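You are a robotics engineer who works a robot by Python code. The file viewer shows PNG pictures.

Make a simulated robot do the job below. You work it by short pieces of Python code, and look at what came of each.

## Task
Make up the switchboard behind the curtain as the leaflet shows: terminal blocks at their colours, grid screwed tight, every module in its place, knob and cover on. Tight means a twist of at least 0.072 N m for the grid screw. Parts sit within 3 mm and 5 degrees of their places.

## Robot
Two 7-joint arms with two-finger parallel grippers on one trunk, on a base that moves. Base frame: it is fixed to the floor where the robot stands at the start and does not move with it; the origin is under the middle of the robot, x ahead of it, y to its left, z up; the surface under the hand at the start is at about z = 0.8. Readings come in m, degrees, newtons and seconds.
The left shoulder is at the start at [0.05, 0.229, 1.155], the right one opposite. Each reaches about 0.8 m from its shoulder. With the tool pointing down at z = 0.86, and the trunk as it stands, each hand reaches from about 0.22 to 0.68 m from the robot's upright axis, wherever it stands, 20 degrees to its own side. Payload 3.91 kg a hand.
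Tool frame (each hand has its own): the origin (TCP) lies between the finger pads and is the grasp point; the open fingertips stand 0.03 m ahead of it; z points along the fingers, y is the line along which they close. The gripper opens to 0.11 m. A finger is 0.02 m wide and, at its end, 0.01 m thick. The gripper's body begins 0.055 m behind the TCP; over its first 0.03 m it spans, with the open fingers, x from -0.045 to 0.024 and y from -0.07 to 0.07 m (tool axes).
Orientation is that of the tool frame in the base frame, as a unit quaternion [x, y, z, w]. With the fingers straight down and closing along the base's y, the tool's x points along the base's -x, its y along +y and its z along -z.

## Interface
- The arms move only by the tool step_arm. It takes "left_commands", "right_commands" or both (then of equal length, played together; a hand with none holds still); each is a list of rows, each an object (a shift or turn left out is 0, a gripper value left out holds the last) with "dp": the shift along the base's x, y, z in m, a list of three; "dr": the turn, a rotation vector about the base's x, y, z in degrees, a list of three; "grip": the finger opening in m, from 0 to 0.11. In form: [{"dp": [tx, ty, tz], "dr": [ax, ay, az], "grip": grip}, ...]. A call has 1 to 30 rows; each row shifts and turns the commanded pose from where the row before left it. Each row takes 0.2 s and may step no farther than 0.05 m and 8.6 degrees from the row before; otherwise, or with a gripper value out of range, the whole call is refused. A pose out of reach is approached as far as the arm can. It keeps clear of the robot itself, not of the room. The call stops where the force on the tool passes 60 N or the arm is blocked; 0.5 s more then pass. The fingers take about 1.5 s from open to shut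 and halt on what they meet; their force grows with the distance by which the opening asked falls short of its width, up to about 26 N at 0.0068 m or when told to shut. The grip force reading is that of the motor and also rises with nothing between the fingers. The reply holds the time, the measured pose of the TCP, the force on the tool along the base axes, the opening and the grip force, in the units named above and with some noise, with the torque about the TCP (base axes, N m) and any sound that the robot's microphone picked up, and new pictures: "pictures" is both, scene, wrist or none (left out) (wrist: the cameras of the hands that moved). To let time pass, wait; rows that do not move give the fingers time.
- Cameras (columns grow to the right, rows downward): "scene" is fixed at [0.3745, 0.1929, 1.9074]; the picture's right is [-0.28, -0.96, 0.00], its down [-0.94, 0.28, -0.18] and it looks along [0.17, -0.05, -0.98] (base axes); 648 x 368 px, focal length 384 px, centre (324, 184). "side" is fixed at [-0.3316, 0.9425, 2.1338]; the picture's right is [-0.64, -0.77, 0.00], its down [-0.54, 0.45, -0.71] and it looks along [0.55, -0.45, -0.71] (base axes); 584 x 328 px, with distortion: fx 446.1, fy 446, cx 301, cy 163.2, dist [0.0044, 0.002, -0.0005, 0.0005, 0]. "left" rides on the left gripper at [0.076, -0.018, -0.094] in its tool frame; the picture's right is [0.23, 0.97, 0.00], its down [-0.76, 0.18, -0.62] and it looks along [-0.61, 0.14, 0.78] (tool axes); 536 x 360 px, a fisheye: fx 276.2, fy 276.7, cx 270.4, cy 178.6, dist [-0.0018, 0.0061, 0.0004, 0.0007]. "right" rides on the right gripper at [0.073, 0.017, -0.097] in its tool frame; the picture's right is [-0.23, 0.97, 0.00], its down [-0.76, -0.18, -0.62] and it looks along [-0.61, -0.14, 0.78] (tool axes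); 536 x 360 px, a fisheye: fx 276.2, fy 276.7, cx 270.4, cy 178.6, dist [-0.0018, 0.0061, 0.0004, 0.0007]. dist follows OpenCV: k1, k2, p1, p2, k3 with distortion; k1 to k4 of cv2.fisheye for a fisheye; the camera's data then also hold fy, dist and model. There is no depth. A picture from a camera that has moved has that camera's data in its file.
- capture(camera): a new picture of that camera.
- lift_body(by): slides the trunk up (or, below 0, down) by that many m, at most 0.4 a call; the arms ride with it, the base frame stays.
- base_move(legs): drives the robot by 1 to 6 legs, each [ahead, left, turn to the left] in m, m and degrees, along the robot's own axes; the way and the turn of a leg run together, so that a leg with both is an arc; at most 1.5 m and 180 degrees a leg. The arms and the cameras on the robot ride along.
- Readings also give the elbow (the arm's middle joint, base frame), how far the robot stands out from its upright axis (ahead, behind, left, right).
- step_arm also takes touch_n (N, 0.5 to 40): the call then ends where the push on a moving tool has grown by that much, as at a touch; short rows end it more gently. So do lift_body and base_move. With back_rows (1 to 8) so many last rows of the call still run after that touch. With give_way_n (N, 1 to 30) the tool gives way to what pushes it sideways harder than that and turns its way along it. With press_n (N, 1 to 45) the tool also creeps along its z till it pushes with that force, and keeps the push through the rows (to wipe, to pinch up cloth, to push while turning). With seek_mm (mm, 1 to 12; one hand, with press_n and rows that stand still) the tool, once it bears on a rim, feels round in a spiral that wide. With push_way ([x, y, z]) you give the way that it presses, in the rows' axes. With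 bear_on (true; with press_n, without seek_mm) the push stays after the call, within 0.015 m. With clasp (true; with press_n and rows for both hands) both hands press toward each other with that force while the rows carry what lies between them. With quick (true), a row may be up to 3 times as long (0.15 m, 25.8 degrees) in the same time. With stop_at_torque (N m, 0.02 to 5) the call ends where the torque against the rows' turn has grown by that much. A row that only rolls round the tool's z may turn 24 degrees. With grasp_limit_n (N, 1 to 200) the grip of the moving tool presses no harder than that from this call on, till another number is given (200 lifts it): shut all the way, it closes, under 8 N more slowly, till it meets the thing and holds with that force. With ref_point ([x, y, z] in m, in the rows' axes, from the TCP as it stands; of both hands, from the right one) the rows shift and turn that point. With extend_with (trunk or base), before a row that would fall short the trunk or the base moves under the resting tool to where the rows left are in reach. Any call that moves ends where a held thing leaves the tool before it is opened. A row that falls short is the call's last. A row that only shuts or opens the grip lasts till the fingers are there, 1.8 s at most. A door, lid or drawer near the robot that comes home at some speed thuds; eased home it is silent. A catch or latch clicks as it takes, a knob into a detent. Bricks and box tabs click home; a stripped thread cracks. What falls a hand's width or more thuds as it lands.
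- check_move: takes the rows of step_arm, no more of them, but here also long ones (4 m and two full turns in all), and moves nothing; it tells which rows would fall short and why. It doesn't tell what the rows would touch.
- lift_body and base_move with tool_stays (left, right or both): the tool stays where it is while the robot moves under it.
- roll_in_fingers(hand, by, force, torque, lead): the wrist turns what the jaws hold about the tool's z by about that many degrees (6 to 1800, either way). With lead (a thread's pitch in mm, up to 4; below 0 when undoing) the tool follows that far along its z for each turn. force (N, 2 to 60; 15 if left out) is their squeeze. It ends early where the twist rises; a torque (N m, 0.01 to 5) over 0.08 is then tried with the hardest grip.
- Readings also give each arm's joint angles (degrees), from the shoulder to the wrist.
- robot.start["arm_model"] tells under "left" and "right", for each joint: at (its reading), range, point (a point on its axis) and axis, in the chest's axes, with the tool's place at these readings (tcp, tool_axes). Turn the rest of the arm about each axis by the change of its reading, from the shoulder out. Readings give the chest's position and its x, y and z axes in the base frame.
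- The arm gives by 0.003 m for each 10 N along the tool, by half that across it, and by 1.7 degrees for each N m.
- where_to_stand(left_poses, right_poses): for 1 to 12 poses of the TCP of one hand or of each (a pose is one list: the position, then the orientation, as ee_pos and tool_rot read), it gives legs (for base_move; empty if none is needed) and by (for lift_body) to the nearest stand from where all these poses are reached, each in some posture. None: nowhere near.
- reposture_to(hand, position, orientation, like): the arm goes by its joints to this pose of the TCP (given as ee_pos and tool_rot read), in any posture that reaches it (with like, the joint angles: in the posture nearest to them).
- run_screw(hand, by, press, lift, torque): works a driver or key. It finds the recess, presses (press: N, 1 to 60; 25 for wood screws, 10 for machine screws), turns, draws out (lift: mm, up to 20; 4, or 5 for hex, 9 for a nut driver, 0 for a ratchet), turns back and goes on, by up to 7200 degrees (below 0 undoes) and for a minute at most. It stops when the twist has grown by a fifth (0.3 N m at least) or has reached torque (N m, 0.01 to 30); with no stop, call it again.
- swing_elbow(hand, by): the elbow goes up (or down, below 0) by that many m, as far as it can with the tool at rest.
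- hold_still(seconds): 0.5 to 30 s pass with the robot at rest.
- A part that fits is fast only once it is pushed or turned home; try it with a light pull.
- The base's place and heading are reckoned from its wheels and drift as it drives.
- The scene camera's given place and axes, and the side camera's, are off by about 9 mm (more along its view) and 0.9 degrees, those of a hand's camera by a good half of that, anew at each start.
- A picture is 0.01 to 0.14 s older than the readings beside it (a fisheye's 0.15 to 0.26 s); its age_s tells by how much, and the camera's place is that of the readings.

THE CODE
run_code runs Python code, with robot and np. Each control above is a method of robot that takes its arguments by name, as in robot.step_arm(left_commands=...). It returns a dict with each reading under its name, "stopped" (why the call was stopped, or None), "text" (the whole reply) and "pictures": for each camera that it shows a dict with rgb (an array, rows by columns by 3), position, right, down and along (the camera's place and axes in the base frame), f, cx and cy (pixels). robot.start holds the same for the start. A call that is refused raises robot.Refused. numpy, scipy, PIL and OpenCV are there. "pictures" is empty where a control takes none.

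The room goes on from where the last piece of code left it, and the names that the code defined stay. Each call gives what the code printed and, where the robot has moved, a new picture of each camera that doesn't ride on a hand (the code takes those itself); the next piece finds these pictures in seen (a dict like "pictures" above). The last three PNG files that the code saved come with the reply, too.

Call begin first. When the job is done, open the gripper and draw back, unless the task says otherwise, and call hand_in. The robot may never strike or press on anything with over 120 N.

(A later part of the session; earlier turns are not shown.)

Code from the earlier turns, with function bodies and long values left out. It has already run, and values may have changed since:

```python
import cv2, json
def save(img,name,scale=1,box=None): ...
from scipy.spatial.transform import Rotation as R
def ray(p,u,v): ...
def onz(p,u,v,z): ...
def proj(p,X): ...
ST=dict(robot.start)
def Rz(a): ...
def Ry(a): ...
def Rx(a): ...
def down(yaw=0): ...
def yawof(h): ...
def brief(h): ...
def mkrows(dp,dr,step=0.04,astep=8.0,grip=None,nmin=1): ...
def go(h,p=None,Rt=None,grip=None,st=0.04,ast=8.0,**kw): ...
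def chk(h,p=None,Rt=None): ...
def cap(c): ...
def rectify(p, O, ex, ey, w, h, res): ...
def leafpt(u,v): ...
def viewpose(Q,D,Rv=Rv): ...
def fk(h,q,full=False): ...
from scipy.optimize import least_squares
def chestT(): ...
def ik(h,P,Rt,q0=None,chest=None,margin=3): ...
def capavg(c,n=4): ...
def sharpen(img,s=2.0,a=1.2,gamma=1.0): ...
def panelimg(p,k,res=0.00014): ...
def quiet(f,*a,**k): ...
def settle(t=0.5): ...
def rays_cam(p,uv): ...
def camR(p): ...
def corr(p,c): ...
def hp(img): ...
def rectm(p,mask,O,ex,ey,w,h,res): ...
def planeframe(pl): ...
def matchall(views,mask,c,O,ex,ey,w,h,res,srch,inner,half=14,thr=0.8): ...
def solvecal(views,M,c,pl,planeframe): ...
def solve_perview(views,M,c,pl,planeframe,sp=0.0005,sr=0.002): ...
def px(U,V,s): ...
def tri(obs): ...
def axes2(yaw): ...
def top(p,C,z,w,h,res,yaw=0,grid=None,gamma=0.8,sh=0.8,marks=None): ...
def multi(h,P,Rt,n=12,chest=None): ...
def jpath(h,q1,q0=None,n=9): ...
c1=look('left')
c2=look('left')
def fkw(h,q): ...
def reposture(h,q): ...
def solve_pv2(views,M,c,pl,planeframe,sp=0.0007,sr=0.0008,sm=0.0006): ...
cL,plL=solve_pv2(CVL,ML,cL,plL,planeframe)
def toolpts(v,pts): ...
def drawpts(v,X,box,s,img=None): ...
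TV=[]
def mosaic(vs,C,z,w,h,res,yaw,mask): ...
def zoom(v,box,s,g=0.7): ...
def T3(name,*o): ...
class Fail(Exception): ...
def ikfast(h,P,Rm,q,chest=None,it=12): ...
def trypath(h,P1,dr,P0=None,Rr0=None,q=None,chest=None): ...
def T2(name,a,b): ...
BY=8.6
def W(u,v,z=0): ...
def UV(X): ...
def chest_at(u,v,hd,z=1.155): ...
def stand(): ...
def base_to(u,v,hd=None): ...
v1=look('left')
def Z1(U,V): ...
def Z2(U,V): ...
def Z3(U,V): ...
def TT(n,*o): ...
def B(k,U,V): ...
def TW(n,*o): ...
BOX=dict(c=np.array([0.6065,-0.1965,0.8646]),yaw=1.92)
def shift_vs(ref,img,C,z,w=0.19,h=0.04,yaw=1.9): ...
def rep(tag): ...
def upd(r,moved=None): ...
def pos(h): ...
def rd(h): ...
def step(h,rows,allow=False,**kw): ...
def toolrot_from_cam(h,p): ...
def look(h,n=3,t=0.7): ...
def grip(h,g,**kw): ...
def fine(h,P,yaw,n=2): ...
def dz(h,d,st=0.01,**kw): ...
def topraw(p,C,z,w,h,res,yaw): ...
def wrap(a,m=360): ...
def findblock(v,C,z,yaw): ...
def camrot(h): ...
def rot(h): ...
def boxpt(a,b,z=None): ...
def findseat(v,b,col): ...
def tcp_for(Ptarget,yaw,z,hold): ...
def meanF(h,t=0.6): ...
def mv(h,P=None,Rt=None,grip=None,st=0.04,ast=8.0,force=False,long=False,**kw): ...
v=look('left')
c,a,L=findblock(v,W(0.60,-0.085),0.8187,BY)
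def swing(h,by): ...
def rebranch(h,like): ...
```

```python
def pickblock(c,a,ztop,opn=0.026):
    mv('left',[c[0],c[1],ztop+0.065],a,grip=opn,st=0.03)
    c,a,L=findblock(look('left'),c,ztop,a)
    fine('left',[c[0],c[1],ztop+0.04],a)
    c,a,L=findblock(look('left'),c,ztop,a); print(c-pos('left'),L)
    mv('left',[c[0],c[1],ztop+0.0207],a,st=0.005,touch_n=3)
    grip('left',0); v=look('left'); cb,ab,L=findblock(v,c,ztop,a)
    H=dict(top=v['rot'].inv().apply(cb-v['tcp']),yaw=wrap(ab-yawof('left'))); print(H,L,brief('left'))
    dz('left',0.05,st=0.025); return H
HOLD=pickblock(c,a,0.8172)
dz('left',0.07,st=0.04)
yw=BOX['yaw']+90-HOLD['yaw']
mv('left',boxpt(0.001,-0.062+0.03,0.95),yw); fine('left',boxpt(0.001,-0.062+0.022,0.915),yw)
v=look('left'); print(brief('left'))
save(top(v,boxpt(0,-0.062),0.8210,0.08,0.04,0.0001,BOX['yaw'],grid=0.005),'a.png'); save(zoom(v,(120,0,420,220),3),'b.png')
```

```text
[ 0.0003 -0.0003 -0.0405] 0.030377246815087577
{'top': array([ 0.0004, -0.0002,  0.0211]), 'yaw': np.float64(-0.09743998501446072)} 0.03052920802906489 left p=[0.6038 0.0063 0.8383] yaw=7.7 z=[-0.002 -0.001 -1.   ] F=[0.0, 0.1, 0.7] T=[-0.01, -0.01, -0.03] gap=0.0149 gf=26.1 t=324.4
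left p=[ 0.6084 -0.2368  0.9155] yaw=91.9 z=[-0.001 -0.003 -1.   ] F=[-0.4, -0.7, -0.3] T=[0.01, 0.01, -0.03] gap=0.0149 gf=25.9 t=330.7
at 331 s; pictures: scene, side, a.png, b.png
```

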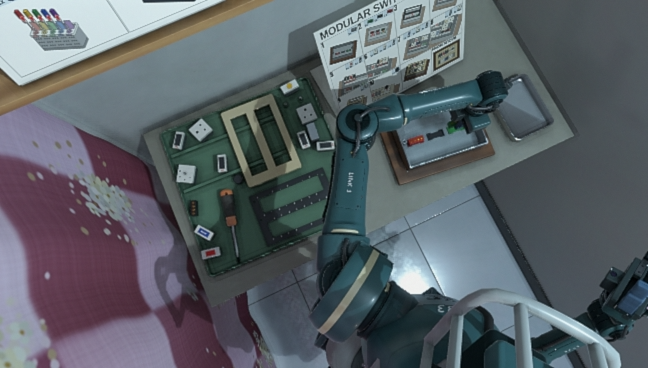

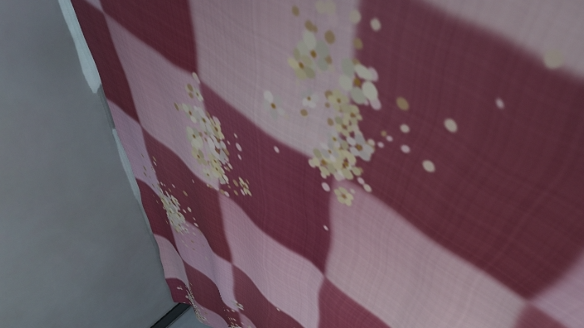

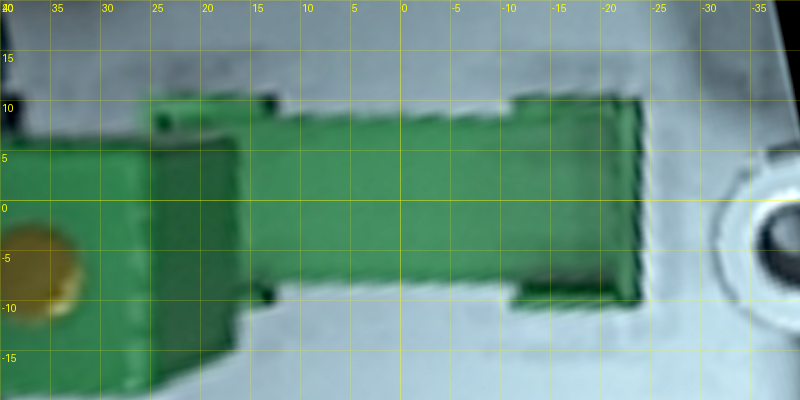

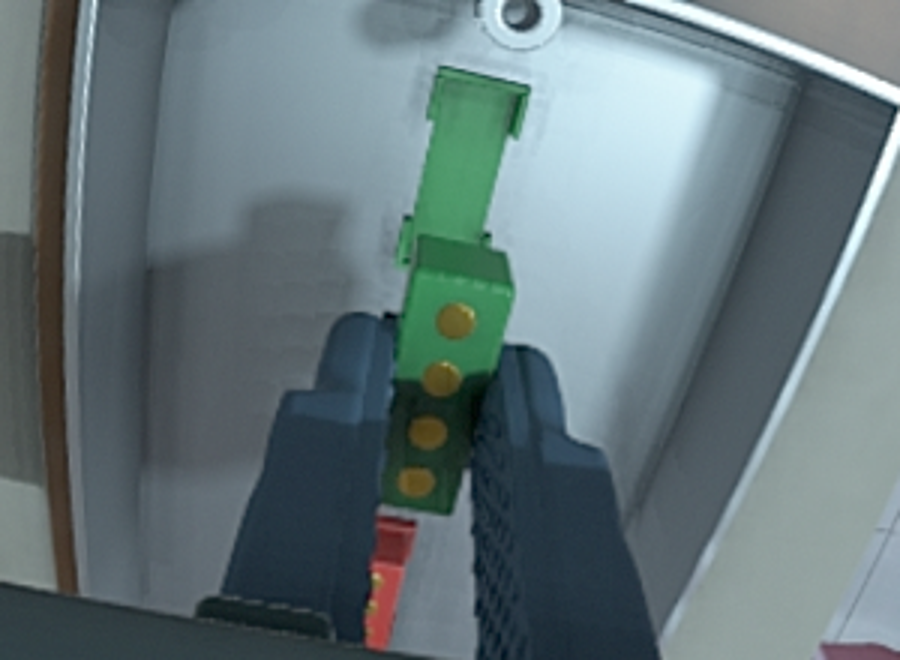

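```python
def heard(r): return [l for l in r.get('extra',[]) if l.startswith('heard')]
def placeblock(T,H,opn=0.024):
    yw=BOX['yaw']+90-H['yaw']
    P=tcp_for(T,yw,0.90,H); mv('left',P,yw,st=0.02)
    P[2]=0.869; mv('left',P,yw,st=0.015); fine('left',P,yw,1)
    r0=dz('left',-0.014,st=0.002,touch_n=3,allow=True); print(brief('left'))
    r=step('left',[{}]*3,press_n=10,seek_mm=2.5,allow=True); print(brief('left'))
    v=look('left'); i1=zoom(v,(170,20,370,220),3)
    if not(heard(r) or heard(r0)): save(i1,'a.png'); raise Fail('no snap')
    r=dz('left',0.003,st=0.001,touch_n=2.5,allow=True); print(brief('left'))
    if not r['stopped']: save(i1,'a.png'); raise Fail('came up')
    grip('left',opn); dz('left',0.08,st=0.02)
    v=look('left'); save(np.hstack([i1,zoom(v,(170,20,370,220),3)]),'a.png')
placeblock(boxpt(-0.0001,-0.0615),HOLD)
```

```text
>> stopped in row 6 (left hand): the force on the tool changed by as much as was asked; the commanded pose now lies on the row's line, as far along as the tool got
left p=[ 0.6059 -0.2575  0.8627] yaw=91.9 z=[-0.001 -0.002 -1.   ] F=[-0.5, -0.7, 1.2] T=[0.01, 0.03, -0.02] gap=0.0149 gf=26.1 t=334.1
  >> the left tool went since the first touch: [0.0008, -0.0001, -0.0047]
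  >> heard: snap
  >> stopped in row 3 (left hand): it sank and bears again, or is held from two sides; the commanded pose is now the measured one
left p=[ 0.6082 -0.2573  0.858 ] yaw=92.0 z=[ 0.002  0.002 -1.   ] F=[0.2, -0.2, 2.0] T=[0.02, -0.02, 0.02] gap=0.0149 gf=25.8 t=337.8
  >> stopped in row 3 (left hand): the force on the tool changed by as much as was asked; the commanded pose now lies on the row's line, as far along as the tool got
left p=[ 0.6083 -0.2573  0.858 ] yaw=92.0 z=[ 0.001  0.002 -1.   ] F=[0.9, -1.2, -0.8] T=[0.01, 0.02, -0.04] gap=0.0149 gf=26.2 t=339.7
at 342 s; pictures: scene, side, a.png
```

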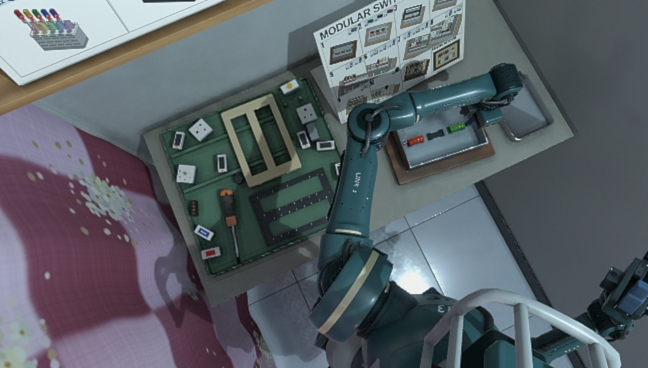

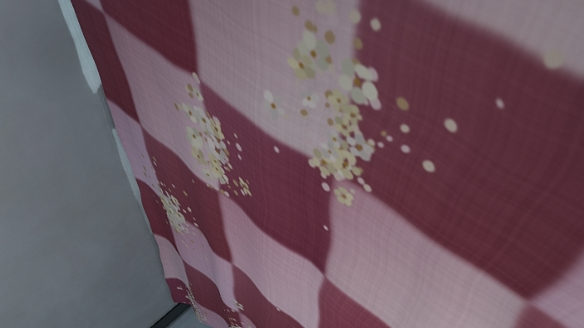

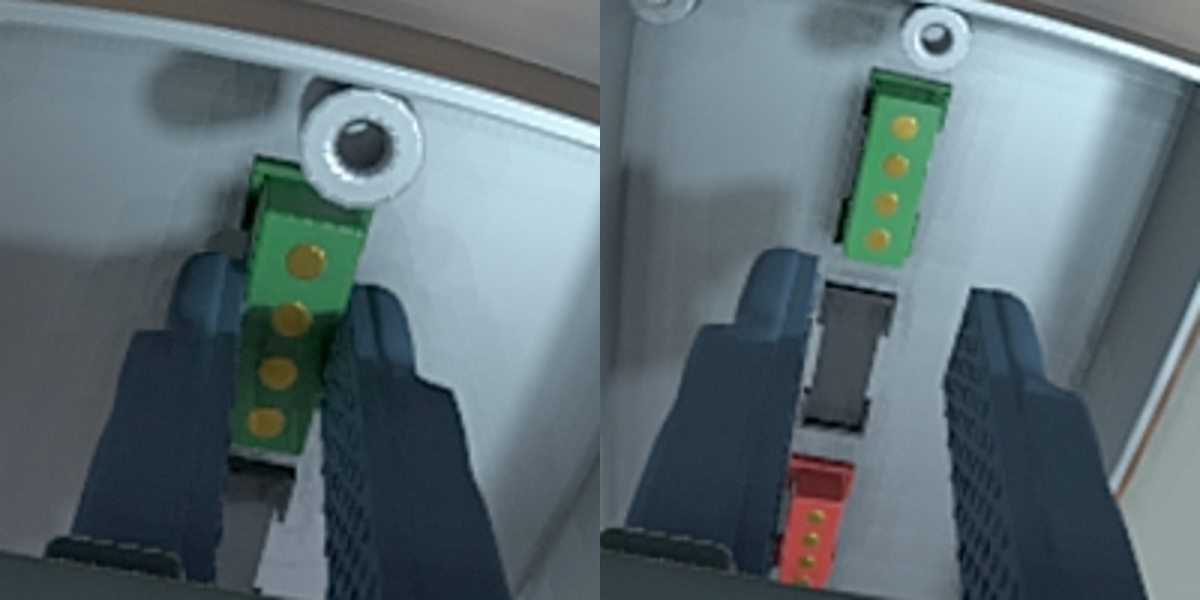

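```python
dz('left',0.06,st=0.03)
mv('left',W(0.58,-0.1,1.0),BY+90)
base_to(0.098,-0.06,-40)
print(UV(pos('left')),UV(ST['left_elbow']),UV(pos('right')))
mv('left',W(0.62,0.25,0.97),BY+60); print(ST['left_joint angles'],UV(ST['left_elbow']))
mv('left',W(0.66,0.40,0.92),BY+40); print(ST['left_joint angles'],UV(ST['left_elbow']))
v=look('left'); save(zoom(v,(60,0,476,220),3),'a.png')
c,a,L=findblock(v,W(0.665,0.42),0.8212,BY-22); print(UV(c),a-BY,L)
```

```text
stand [  0.0957  -0.0655 -40.    ] None [] [0.469, 0.295, 0.587, 0.309]
[ 0.5889 -0.0551  1.0022] [0.5492 0.2394 1.1518] [ 0.2702 -0.4292  1.2269]
[82.0, 121.0, -85.8, 111.0, -87.3, 86.0, -90.1] [0.3531 0.3828 1.18  ]
[83.8, 117.2, -97.9, 77.5, -84.0, 78.1, -140.6] [0.3684 0.3763 1.1686]
[0.6644 0.4217 0.8212] -19.367712204151985 0.030306481272581287
at 352 s; pictures: scene, side, a.png
```

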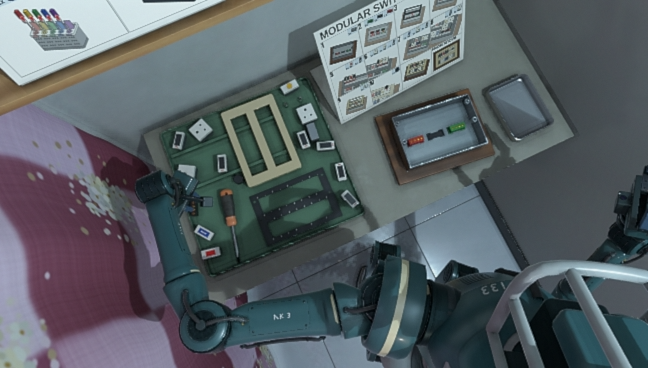

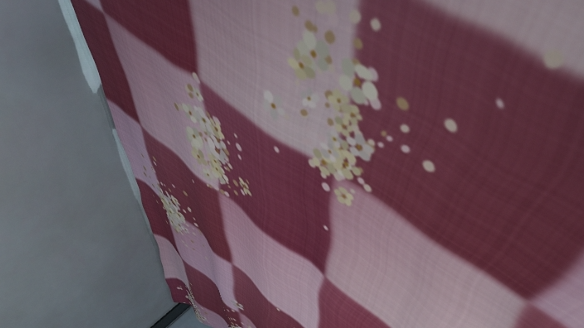

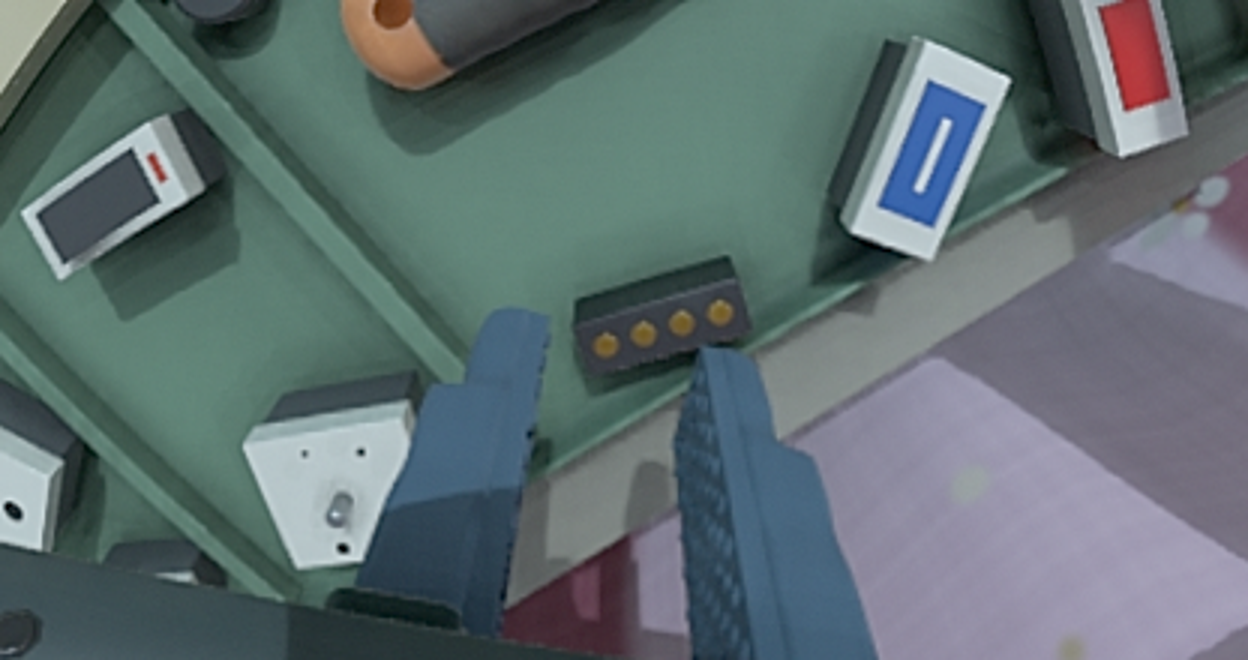

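```python
print(UV(tri([(TV[2],px(1311,473,3)),(v1,px(1413,570,3))])[0]),UV(tri([(TV[2],px(1539,320,3)),(v1,px(1523,205,3))])[0]))
c1c,c2c=corr(c1['raw'],cL),corr(c2['raw'],cL)
for o in ([(c1c,917,323),(c2c,994,291)],[(c1c,923,436),(c2c,1013,408)]): print(UV(tri([(p_,px(U,V,2)) for p_,U,V in o])[0]))
print('rim',[UV(onz(v,*(np.array(px(860,283,3))+[60,0]),z)) for z in(0.808,0.815)],'bench edge',UV(onz(v,*(np.array(px(900,378,3))+[60,0]),0.798)))
mv('left',W(0.66,0.38,0.92),BY+100); vv=look('left'); save(zoom(vv,(0,0,536,220),2.5),'a.png'); print(ST['stands out'])
```

```text
[0.7982 0.5404 0.8617] [0.6809 0.4955 0.8688]
[0.1957 0.5386 0.8116]
[0.2574 0.5486 0.9269]
rim [array([0.616 , 0.4473, 0.808 ]), array([0.6161, 0.4439, 0.815 ])] bench edge [0.6205 0.4863 0.798 ]
[0.441, 0.295, 0.759, 0.309]
at 355 s; pictures: scene, side, a.png
```

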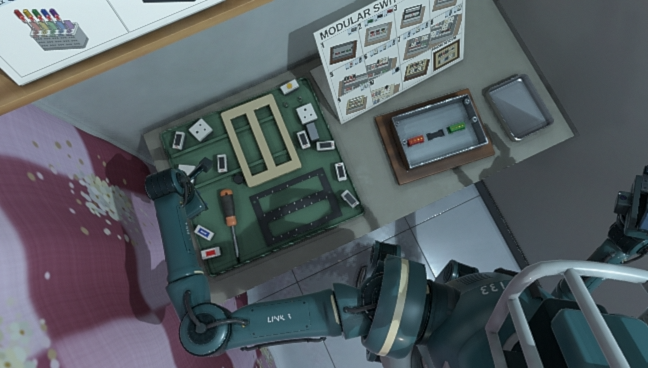

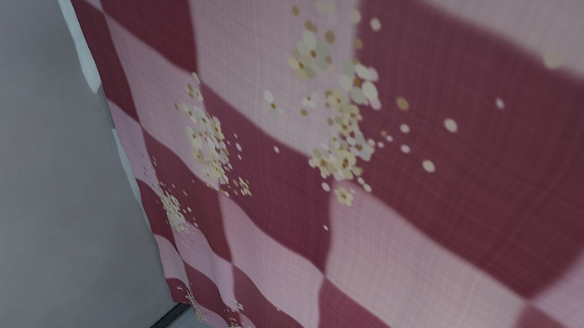

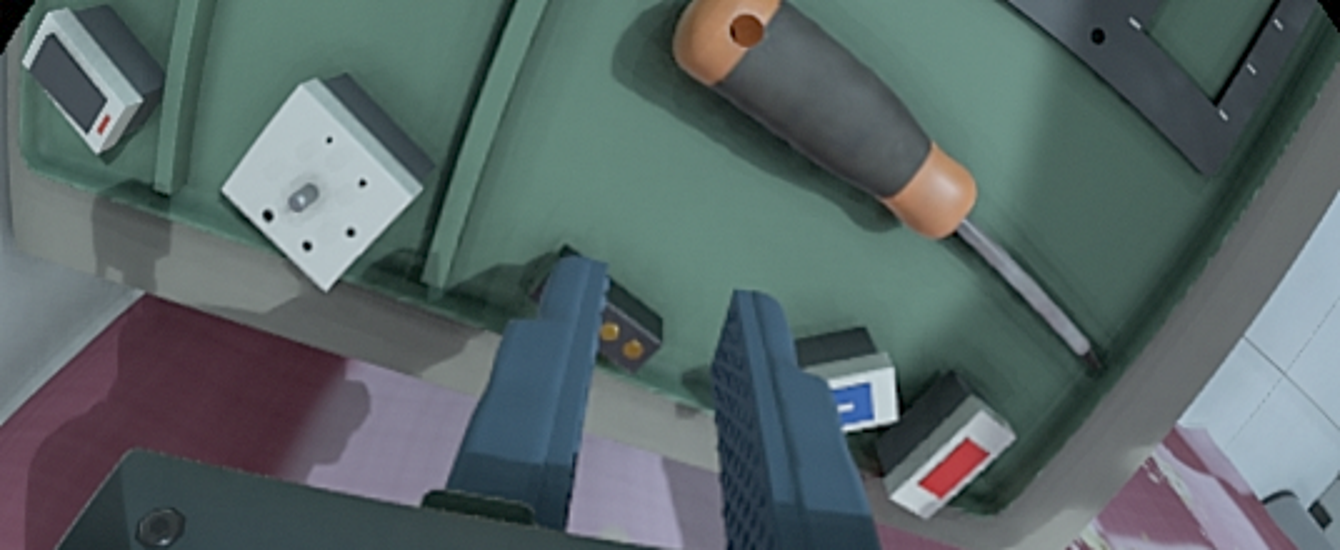

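```python
HOLD=pickblock(c,a+180,0.8212,opn=0.021)
dz('left',0.07,st=0.04)
mv('left',W(0.66,0.15,0.98),BY+130)
yw=BOX['yaw']+90-HOLD['yaw']
mv('left',boxpt(0.0,0.04,0.96),yw); fine('left',boxpt(0.0,0.022,0.915),yw)
v=look('left'); print(brief('left'),ST['left_joint angles'])
save(top(v,boxpt(0,0),0.8210,0.08,0.04,0.0001,BOX['yaw'],grid=0.005),'a.png'); save(zoom(v,(120,0,420,220),3),'b.png')
```

```text
[ 0.0009  0.0004 -0.0397] 0.030339235494723116
  >> stopped in row 4 (left hand): the force on the tool changed by as much as was asked; the commanded pose now lies on the row's line, as far along as the tool got
left p=[0.591  0.5159 0.8456] yaw=168.6 z=[-0.001 -0.005 -1.   ] F=[1.2, 0.3, 0.5] T=[0.02, -0.01, 0.04] gap=0.0212 gf=0.1 t=361.5
Traceback (most recent call last):
  File "code68", line 2, in <module>
    HOLD=pickblock(c,a+180,0.8212,opn=0.021)
  File "code64", line 7, in pickblock
    mv('left',[c[0],c[1],ztop+0.0207],a,st=0.005,touch_n=3)
    ~~^^^^^^^^^^^^^^^^^^^^^^^^^^^^^^^^^^^^^^^^^^^^^^^^^^^^^
  File "code60", line 15, in mv
    r=step(h,rows[:30],**kw); rows=rows[30:]
  File "code50", line 27, in step
    if not allow and (r['stopped'] or any('out of reach' in l for l in extra)): print(brief(h)); raise Fail(str(r['stopped']))
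                                                                                                 ^^^^^^^^^^^^^^^^^^^^^^^^^^^^^
Fail: stopped in row 4 (left hand): the force on the tool changed by as much as was asked; the commanded pose now lies on the row's line, as far along as the tool got
at 362 s; pictures: scene, side
```

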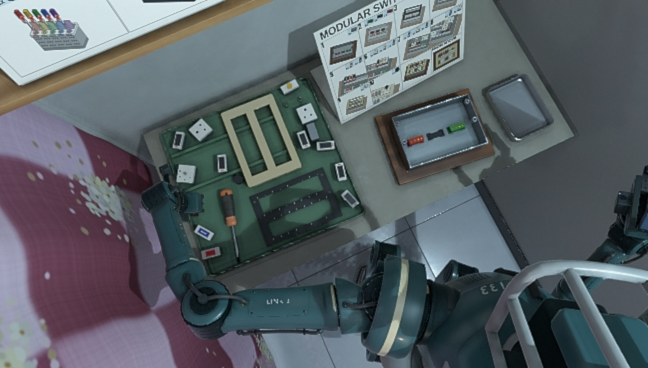

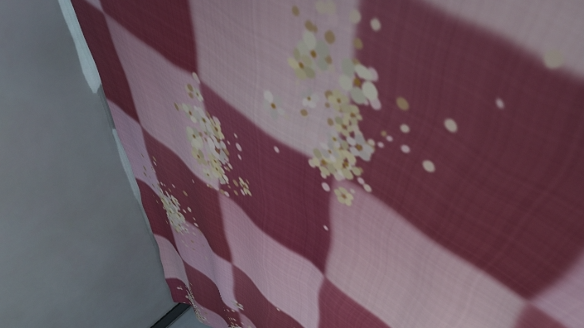

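```python
dz('left',0.0015); grip('left',0.0178)
v=look('left'); c,a,L=findblock(v,c,0.8212,yawof('left')); a1,a2=axes2(a); print(c-pos('left'))
P=c-0.003*a1
mv('left',[P[0],P[1],pos('left')[2]],a)
r=mv('left',[P[0],P[1],0.842],a,st=0.002,touch_n=3,allow=True); print(brief('left'))
grip('left',0); v=look('left'); cb,ab,L=findblock(v,c,0.8212,a)
HOLD=dict(top=v['rot'].inv().apply(cb-v['tcp']),yaw=wrap(ab-yawof('left'))); print(HOLD,L,brief('left'))
dz('left',0.05,st=0.025); dz('left',0.07,st=0.04)
mv('left',W(0.66,0.15,0.98),BY+130)
yw=BOX['yaw']+90-HOLD['yaw']
mv('left',boxpt(0.0,0.04,0.96),yw); fine('left',boxpt(0.0,0.022,0.915),yw)
v=look('left'); print(brief('left'),ST['left_joint angles'])
save(top(v,boxpt(0,0),0.8210,0.08,0.04,0.0001,BOX['yaw'],grid=0.005),'a.png'); save(zoom(v,(120,0,420,220),3),'b.png')
```

```text
[ 0.0011 -0.001  -0.026 ]
  >> stopped in row 3 (left hand): the force on the tool changed by as much as was asked; the commanded pose now lies on the row's line, as far along as the tool got
left p=[0.5962 0.5153 0.8467] yaw=169.2 z=[ 0.001  0.004 -1.   ] F=[0.9, -0.5, 1.2] T=[0.0, 0.04, 0.01] gap=0.018 gf=0.1 t=365.7
{'top': array([-0.0033,  0.    ,  0.0255]), 'yaw': np.float64(0.05305033595689679)} 0.03059555445978107 left p=[0.5962 0.5153 0.8467] yaw=169.2 z=[ 0.002  0.004 -1.   ] F=[-0.3, -0.4, 1.2] T=[-0.03, -0.02, 0.01] gap=0.015 gf=26.5 t=366.9
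left p=[ 0.6051 -0.1738  0.9157] yaw=92.1 z=[-0.002  0.002 -1.   ] F=[-0.8, 0.5, -0.3] T=[-0.02, 0.0, -0.01] gap=0.015 gf=25.5 t=375.5 [76.1, 35.0, -79.5, 92.2, -101.1, 92.8, -0.6]
at 375 s; pictures: scene, side, a.png, b.png
```

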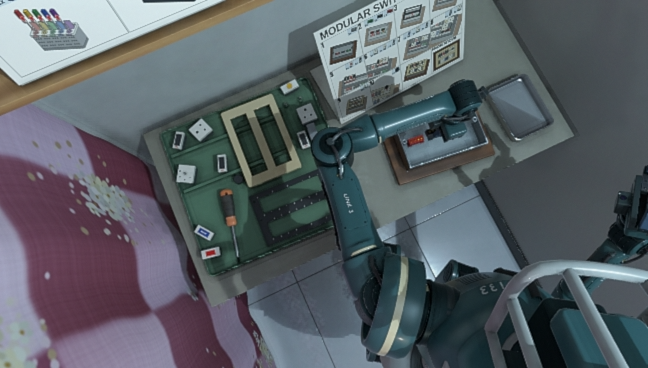

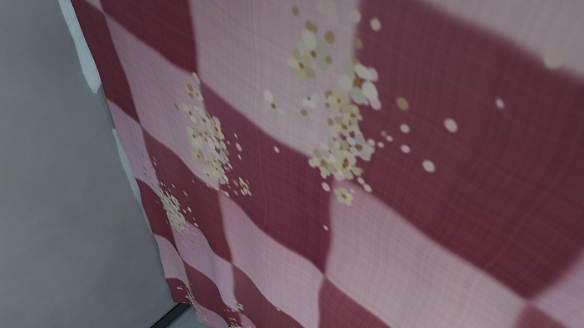

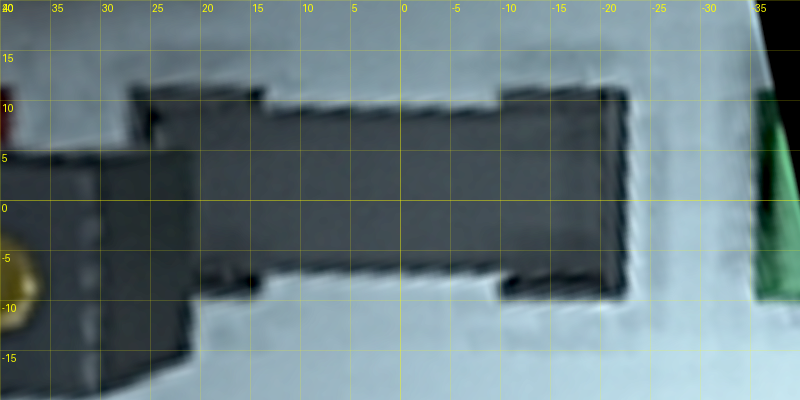

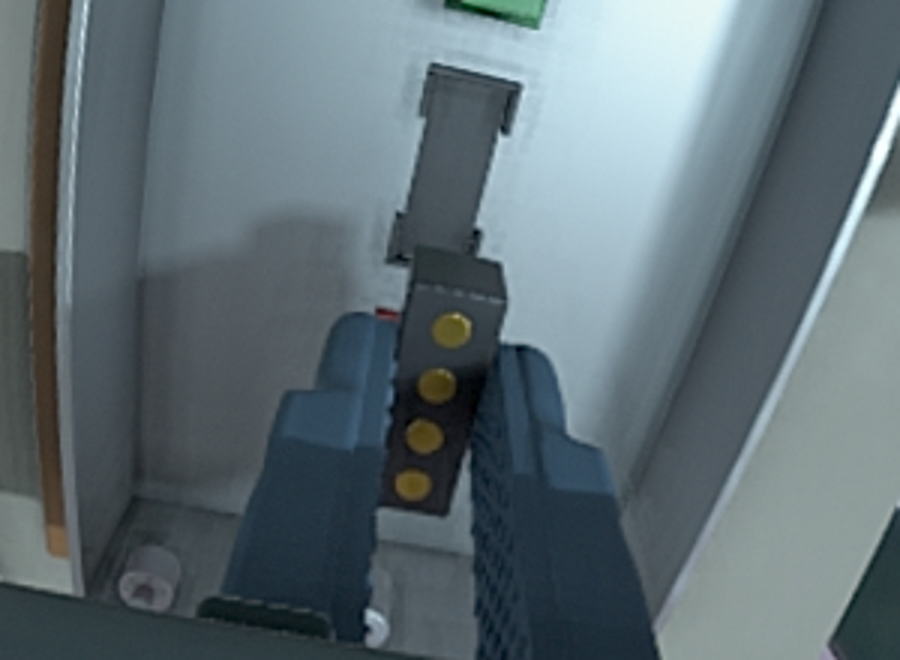

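```python
BOX['c']=boxpt(0.0008,0.0020)
T=boxpt(0,0); H=HOLD
P=tcp_for(T,yw,0.90,H); mv('left',P,yw,st=0.02)
P[2]=0.8735; mv('left',P,yw,st=0.015); fine('left',P,yw,1)
r0=dz('left',-0.014,st=0.002,touch_n=3,allow=True); print(brief('left'))
r=step('left',[{}]*3,press_n=10,seek_mm=2.5,allow=True); print(brief('left'))
v=look('left'); i1=zoom(v,(170,20,370,220),3); save(i1,'a.png')
if heard(r) or heard(r0):
    r=dz('left',0.003,st=0.001,touch_n=2.5,allow=True); print(brief('left'))
    if r['stopped']:
        grip('left',0.024); dz('left',0.08,st=0.02); grip('left',0.11)
        mv('left',boxpt(0.02,0,0.94),BOX['yaw']); v=look('left'); save(zoom(v,(0,0,536,200),2.5),'b.png')
        for b in(0.062,0,-0.062): print(findblock(v,boxpt(0,b),0.8378,BOX['yaw']+90),boxpt(0,b))
```

```text
>> stopped in row 6 (left hand): the force on the tool changed by as much as was asked; the commanded pose now lies on the row's line, as far along as the tool got
left p=[ 0.607  -0.1982  0.868 ] yaw=92.1 z=[-0.002  0.001 -1.   ] F=[-0.3, 0.3, 0.7] T=[0.0, 0.0, 0.01] gap=0.015 gf=26.0 t=379.3
  >> the left tool went since the first touch: [-0.0006, 0.002, -0.0047]
  >> heard: snap
  >> stopped in row 3 (left hand): it sank and bears again, or is held from two sides; the commanded pose is now the measured one
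left p=[ 0.6059 -0.1965  0.8618] yaw=91.8 z=[ 0.003 -0.003 -1.   ] F=[0.0, -0.6, 0.0] T=[-0.01, -0.03, 0.02] gap=0.015 gf=25.9 t=383.9
  >> stopped in row 3 (left hand): the force on the tool changed by as much as was asked; the commanded pose now lies on the row's line, as far along as the tool got
left p=[ 0.6059 -0.1965  0.8618] yaw=91.8 z=[ 0.003 -0.003 -1.   ] F=[-0.9, 0.9, -0.6] T=[-0.01, 0.02, 0.04] gap=0.015 gf=26.3 t=385.8
(array([ 0.6044, -0.1326,  0.8378]), np.float64(92.15621825512407), np.float64(0.030208846873085643)) [ 0.6052 -0.1325  0.8646]
(array([ 0.6064, -0.195 ,  0.8378]), np.float64(92.01686053279606), np.float64(0.030268504325816153)) [ 0.6072 -0.1945  0.8646]
(array([ 0.6084, -0.2575,  0.8378]), np.float64(91.90621685710711), np.float64(0.030241769865686108)) [ 0.6093 -0.2564  0.8646]
at 393 s; pictures: scene, side, a.png, b.png
```

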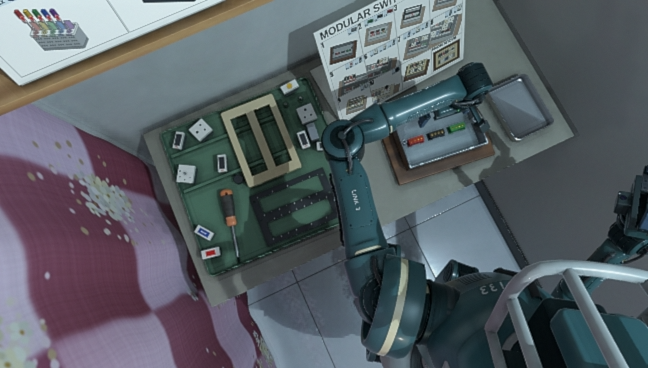

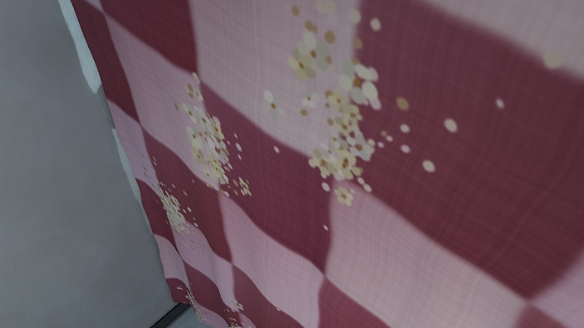

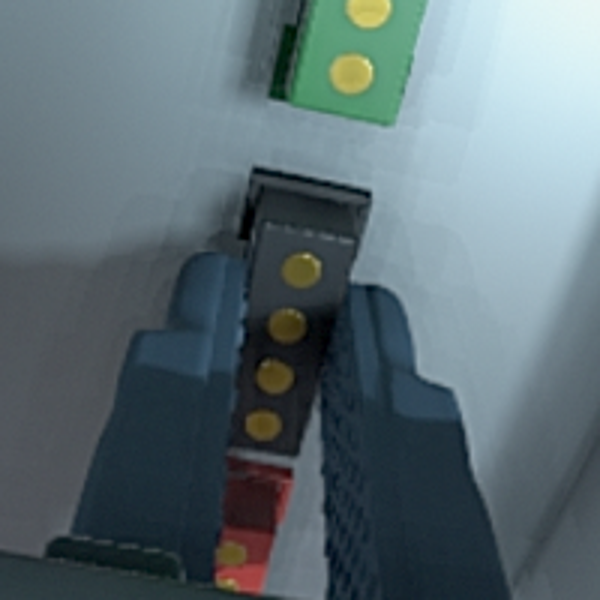

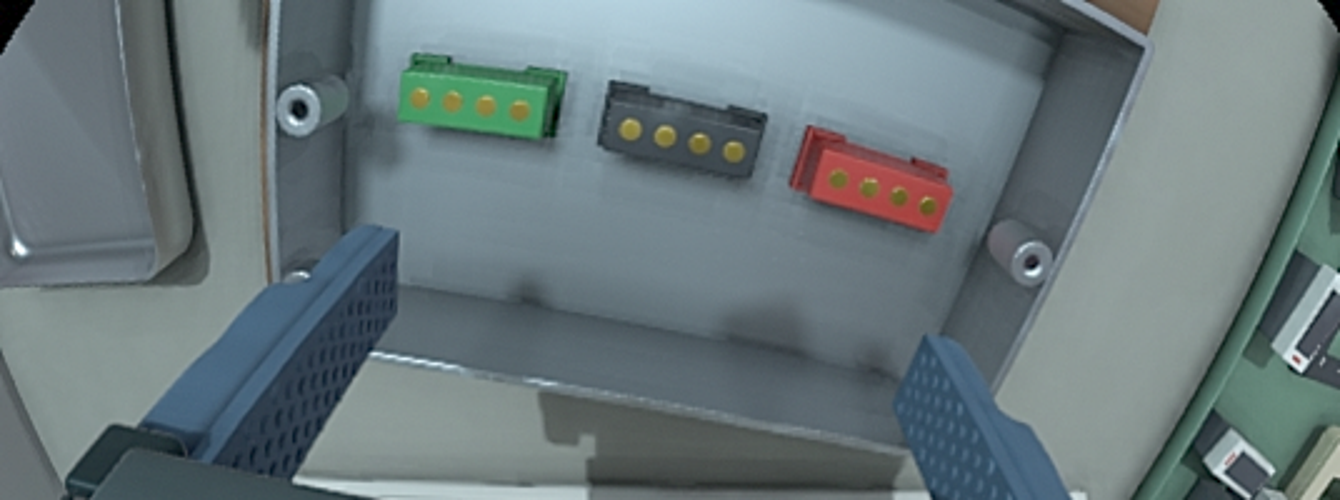

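```python
BOX['c']=np.array([0.6064,-0.195,0.8646]); BOX['yaw']=1.87
PV=[]
for P,yw in((boxpt(0.075,0,0.94),0),(boxpt(0.03,0.09,0.93),90),(boxpt(0.03,-0.06,0.93),90),(boxpt(0.0,0,0.95),180)):
    mv('left',P,BOX['yaw']+yw,ast=8); PV.append(look('left'))
GV=[]
mv('left',W(0.6,0.0,0.98),BY+170)
for P,yw in((W(0.53,0.16,0.94),177),(W(0.56,0.18,0.93),87),(W(0.60,0.16,0.94),5)):
    mv('left',P,BY+yw); GV.append(look('left')); print(ST['left_joint angles'])
save(np.vstack([top(v,W(0.555,0.16),0.8085,0.25,0.17,0.0003,BY-2.6,grid=0.02) for v in GV]),'a.png')
save(np.vstack([top(v,BOX['c'],0.8646,0.25,0.17,0.0004,BOX['yaw'],grid=0.02) for v in PV]),'b.png')
```

```text
[65.0, 124.0, -81.1, 136.9, -89.2, 72.1, 50.8]
[65.4, 122.0, -83.6, 129.1, -89.1, 70.4, -45.3]
[66.9, 114.0, -79.6, 122.2, -87.6, 76.0, -126.3]
at 414 s; pictures: scene, side, a.png, b.png
```

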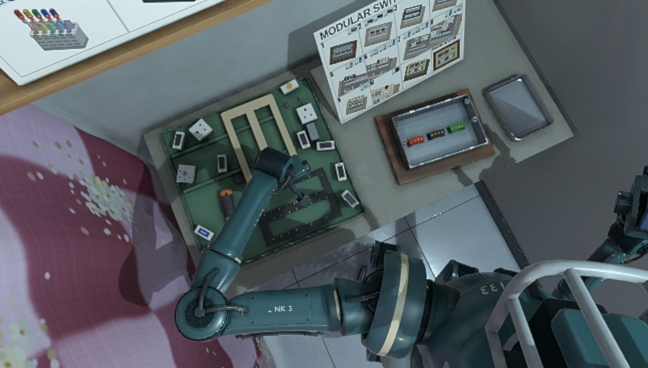

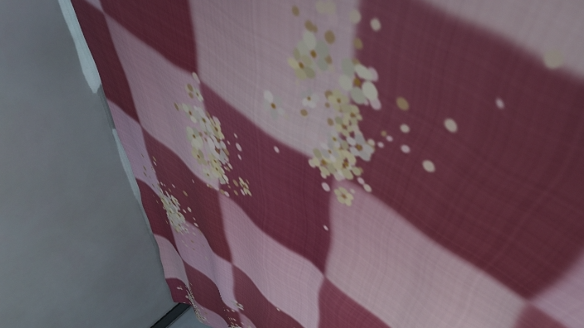

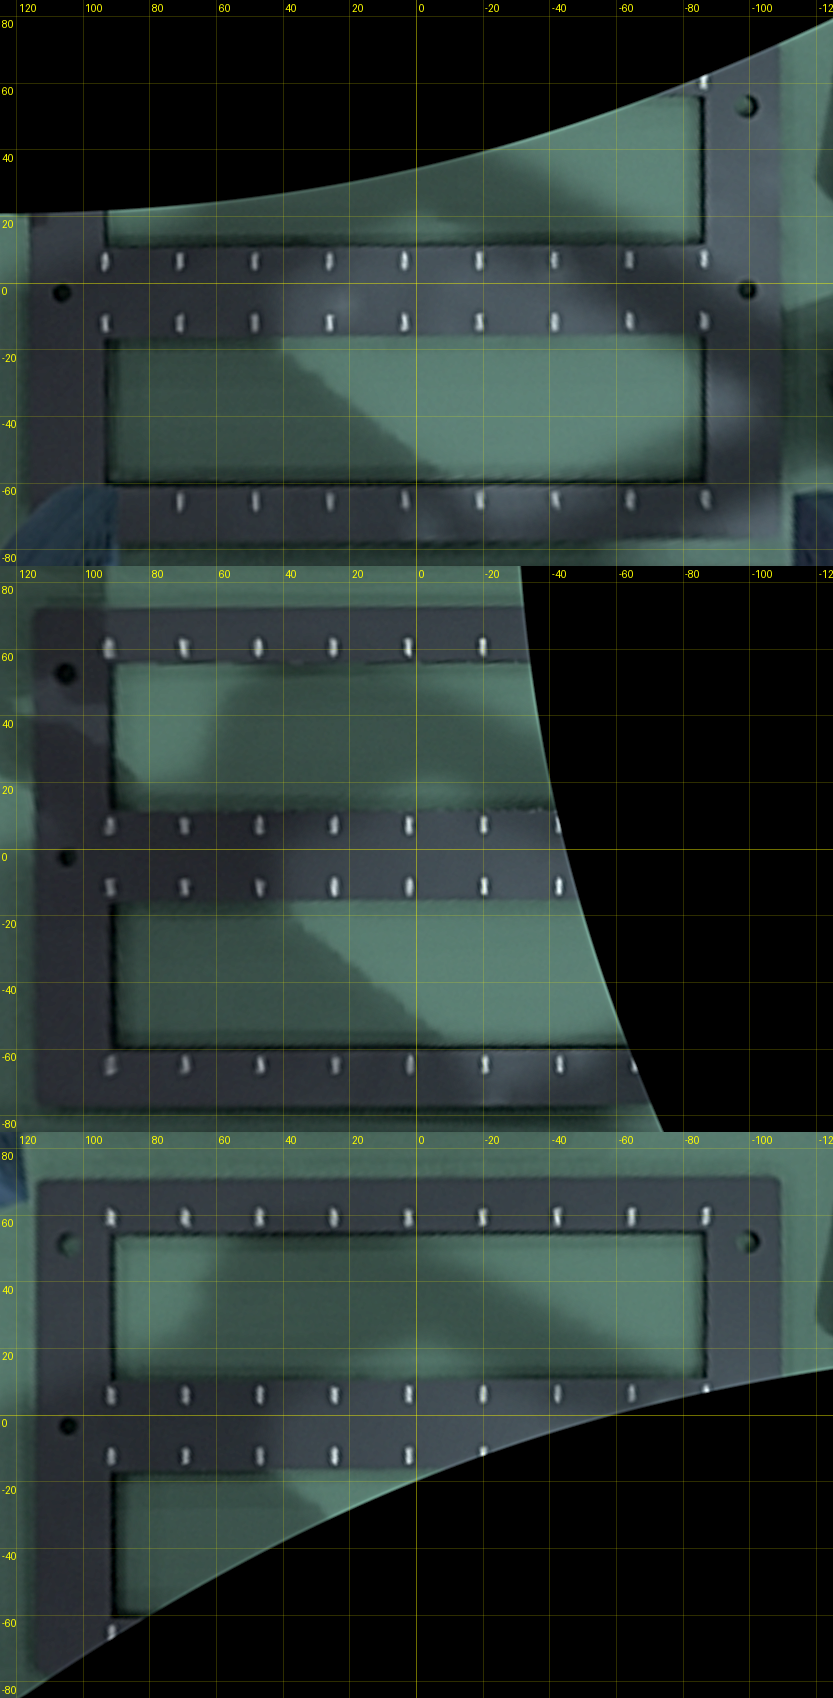

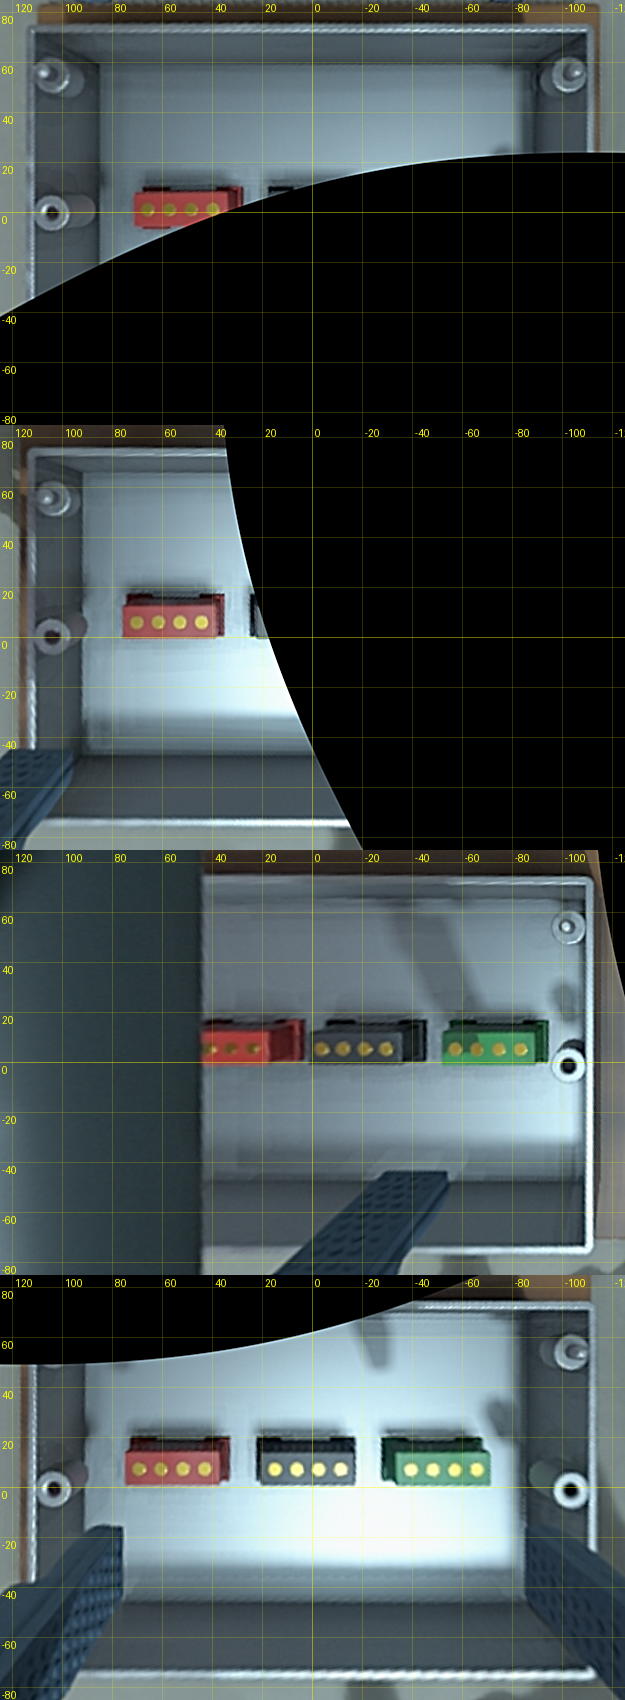

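```python
PITCH=0.0225; TA=[-0.0632,-0.00925,0.00925,0.0632]
def tickmodel(): return np.array([[a,k*PITCH,0] for a in TA for k in range(-4,5)])
def gripmask(v,extra=None):
    m=np.full((360,536),255,np.uint8)
    if v['hand']=='left': cv2.fillPoly(m,[np.array([(0,360),(0,215),(45,172),(260,203),(470,232),(536,290),(536,360)])],0)
    else: cv2.fillPoly(m,[np.array([(0,360),(0,300),(80,252),(300,237),(490,200),(536,260),(536,360)])],0)
    g=v['gap']/2
    for s in(-1,1):
        pts=np.array([[x,s*y,z] for x in(-.0115,.0115) for y,z in((g-0.001,0.0315),(g+0.011,0.0315),(g+0.017,0.008),(g+0.026,-0.055),(g-0.001,-0.055))])
        cv2.fillConvexPoly(m,cv2.convexHull(proj(v,toolpts(v,pts)).round().astype(np.int32)),0)
    if extra is not None: cv2.fillConvexPoly(m,cv2.convexHull(proj(v,extra).round().astype(np.int32)),0)
    m[:2]=0; m[:,:14]=0; m[:,-14:]=0
    return m
def gridfit(v,c,yaw,tilt=False,extra=None,skip=None,r0=0.005,verbose=False,Rinit=None):
    gray=cv2.cvtColor(v['rgb'],cv2.COLOR_RGB2GRAY).astype(np.float32); mn=v['rgb'].min(2).astype(np.float32)
    th=np.log(mn+6)-cv2.morphologyEx(np.log(mn+6),cv2.MORPH_OPEN,cv2.getStructuringElement(cv2.MORPH_ELLIPSE,(9,9)))
    mask=gripmask(v,extra); Mo=tickmodel(); Rb_=R.identity() if Rinit is None else Rinit
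    def world(x,Mo): return x[:3]+(R.from_rotvec([x[4],x[5],0])*Rz(np.degrees(x[3]))).apply(Mo)
    x=np.r_[c,np.radians(yaw),0,0]
    # coarse shift by correlation
    q=dict(v); q['rgb']=th*(mask>0); res_=0.0005; I,f=topraw(q,c,c[2],0.22,0.17,res_,yaw); I=cv2.GaussianBlur(I,(0,0),1.5)
    n=int(r0/res_); iu=np.round(220-Mo[:,1]/res_-.5).astype(int); iv=np.round(170-Mo[:,0]/res_-.5).astype(int)
    S=np.array([[I[iv+dv,iu+du].sum() for du in range(-n,n+1)] for dv in range(-n,n+1)]); dv,du=np.unravel_index(S.argmax(),S.shape)
    x[:3]=f(219.5+du-n,169.5+dv-n)
    q['rgb']=th
    for it in range(3):
        X=world(x,Mo); uv=proj(v,X); obs=[];idx=[]; yw_=np.degrees(x[3])
        for i,(u,w) in enumerate(uv):
            if skip is not None and skip(Mo[i]): continue
            if not(5<u<531 and 5<w<355) or mask[int(w)-4:int(w)+5,int(u)-4:int(u)+5].min()==0: continue
            P_,f=topraw(q,X[i],X[i][2],0.006,0.0076,0.0002,yw_); pk=P_.max()
            if pk<0.25: continue
            wgt=np.clip(P_-0.35*pk,0,None); vv_,uu_=np.mgrid[:P_.shape[0],:P_.shape[1]]
            obs.append(proj(v,f((wgt*uu_).sum()/wgt.sum(),(wgt*vv_).sum()/wgt.sum()))); idx.append(i)
        obs=np.array(obs)
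        if len(idx)<4: raise Fail(f'only {len(idx)} ticks')
        def fr_(y):
            xx=np.r_[y,0,0] if not tilt else y
            return (proj(v,world(xx,Mo[idx]))-obs).ravel()
        s=least_squares(fr_,x if tilt else x[:4],loss='cauchy',f_scale=0.3,x_scale=0.01); x=s.x if tilt else np.r_[s.x,0,0]
    e_=s.fun.reshape(-1,2); out=dict(c=x[:3],yaw=np.degrees(x[3]),tilt=np.degrees(x[4:6]),n=len(idx),rms=float(np.sqrt(np.median((e_**2).sum(1)))))
    if verbose:
        L_=np.array([(Rz(-out['yaw']).apply(onz(v,*o,x[2])-x[:3])) for o in obs]); 
        print({a:round(float(np.mean(L_[Mo[idx][:,0]==a,0])*1000),2) for a in TA if (Mo[idx][:,0]==a).any()})
    return out
for v in GV:
    g=gridfit(v,W(0.5525,0.163,0.808),BY-2.6,verbose=True); print(g,UV(g['c']))
    print('   ',gridfit(v,g['c'],g['yaw'],tilt=True))
```

```text
{-0.0632: -62.85, -0.00925: -9.43, 0.00925: 9.26}
{'c': array([0.522 , 0.2445, 0.8081]), 'yaw': np.float64(6.263625621563571), 'tilt': array([0., 0.]), 'n': 26, 'rms': 0.23333826117140835} [0.5527 0.1637 0.8081]
    {'c': array([0.522 , 0.2445, 0.8083]), 'yaw': np.float64(6.269790812275312), 'tilt': array([ 0.0341, -0.6801]), 'n': 26, 'rms': 0.21221664363658252}
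{-0.0632: -62.95, -0.00925: -9.3, 0.00925: 9.32, 0.0632: 62.96}
{'c': array([0.5225, 0.2435, 0.8072]), 'yaw': np.float64(6.273191905811781), 'tilt': array([0., 0.]), 'n': 25, 'rms': 0.26168229832025725} [0.5531 0.1627 0.8072]
    {'c': array([0.5224, 0.2436, 0.8067]), 'yaw': np.float64(6.203663205182616), 'tilt': array([ 0.5617, -0.2131]), 'n': 25, 'rms': 0.20649126756214847}
{-0.00925: -9.2, 0.00925: 9.4, 0.0632: 62.96}
{'c': array([0.5217, 0.2434, 0.8063]), 'yaw': np.float64(6.131198981254106), 'tilt': array([0., 0.]), 'n': 21, 'rms': 0.16934076589314112} [0.5522 0.1627 0.8063]
    {'c': array([0.5217, 0.2433, 0.8067]), 'yaw': np.float64(6.182831722722745), 'tilt': array([-0.0207,  0.7389]), 'n': 21, 'rms': 0.18909014410685138}
at 414 s; pictures: none, as the robot has not moved
```

```python
TA=[-0.063,-0.0093,0.0093,0.063]
for v in GV: print(gridfit(v,g['c'],g['yaw'],tilt=True))
gc=np.array([0.5221,0.2438,0.807]); gy=6.23
mv('left',[gc[0],gc[1],0.90],gy+90,grip=0.045); fine('left',[gc[0],gc[1],0.87],gy+90)
v=look('left'); g=gridfit(v,gc,gy); print(g,g['c']-pos('left'))
mv('left',[g['c'][0],g['c'][1],0.842],g['yaw']+90,st=0.01); fine('left',[g['c'][0],g['c'][1],0.842],g['yaw']+90,1)
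r=dz('left',-0.014,st=0.002,touch_n=2.5,allow=True); print(brief('left'))
v=look('left'); g=gridfit(v,g['c'],g['yaw']); print(g,g['c']-pos('left'))
save(zoom(v,(100,0,440,220),3),'a.png')
```

```text
{'c': array([0.522 , 0.2445, 0.8083]), 'yaw': np.float64(6.262102428340765), 'tilt': array([ 0.0067, -0.3626]), 'n': 26, 'rms': 0.13498211035775848}
{'c': array([0.5225, 0.2434, 0.8073]), 'yaw': np.float64(6.2180214189708725), 'tilt': array([ 0.3134, -0.1817]), 'n': 25, 'rms': 0.13463074913149545}
{'c': array([0.5217, 0.2433, 0.8067]), 'yaw': np.float64(6.172439550535974), 'tilt': array([-0.0539,  0.3882]), 'n': 21, 'rms': 0.10555329063271761}
{'c': array([0.5232, 0.2431, 0.8076]), 'yaw': np.float64(6.293760779123847), 'tilt': array([0., 0.]), 'n': 20, 'rms': 0.23271051721167327} [ 0.0014 -0.0007 -0.0625]
  >> stopped in row 6 (left hand): the force on the tool changed by as much as was asked; the commanded pose now lies on the row's line, as far along as the tool got
left p=[0.5236 0.2419 0.8341] yaw=96.1 z=[-0.002 -0.001 -1.   ] F=[-0.4, -0.4, 0.1] T=[0.0, -0.01, -0.02] gap=0.0453 gf=0.0 t=421.1
{'c': array([0.5222, 0.2429, 0.8073]), 'yaw': np.float64(6.136332618213729), 'tilt': array([0., 0.]), 'n': 16, 'rms': 0.1654574613690813} [-0.0014  0.001  -0.0268]
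at 422 s; pictures: scene, side, a.png
```

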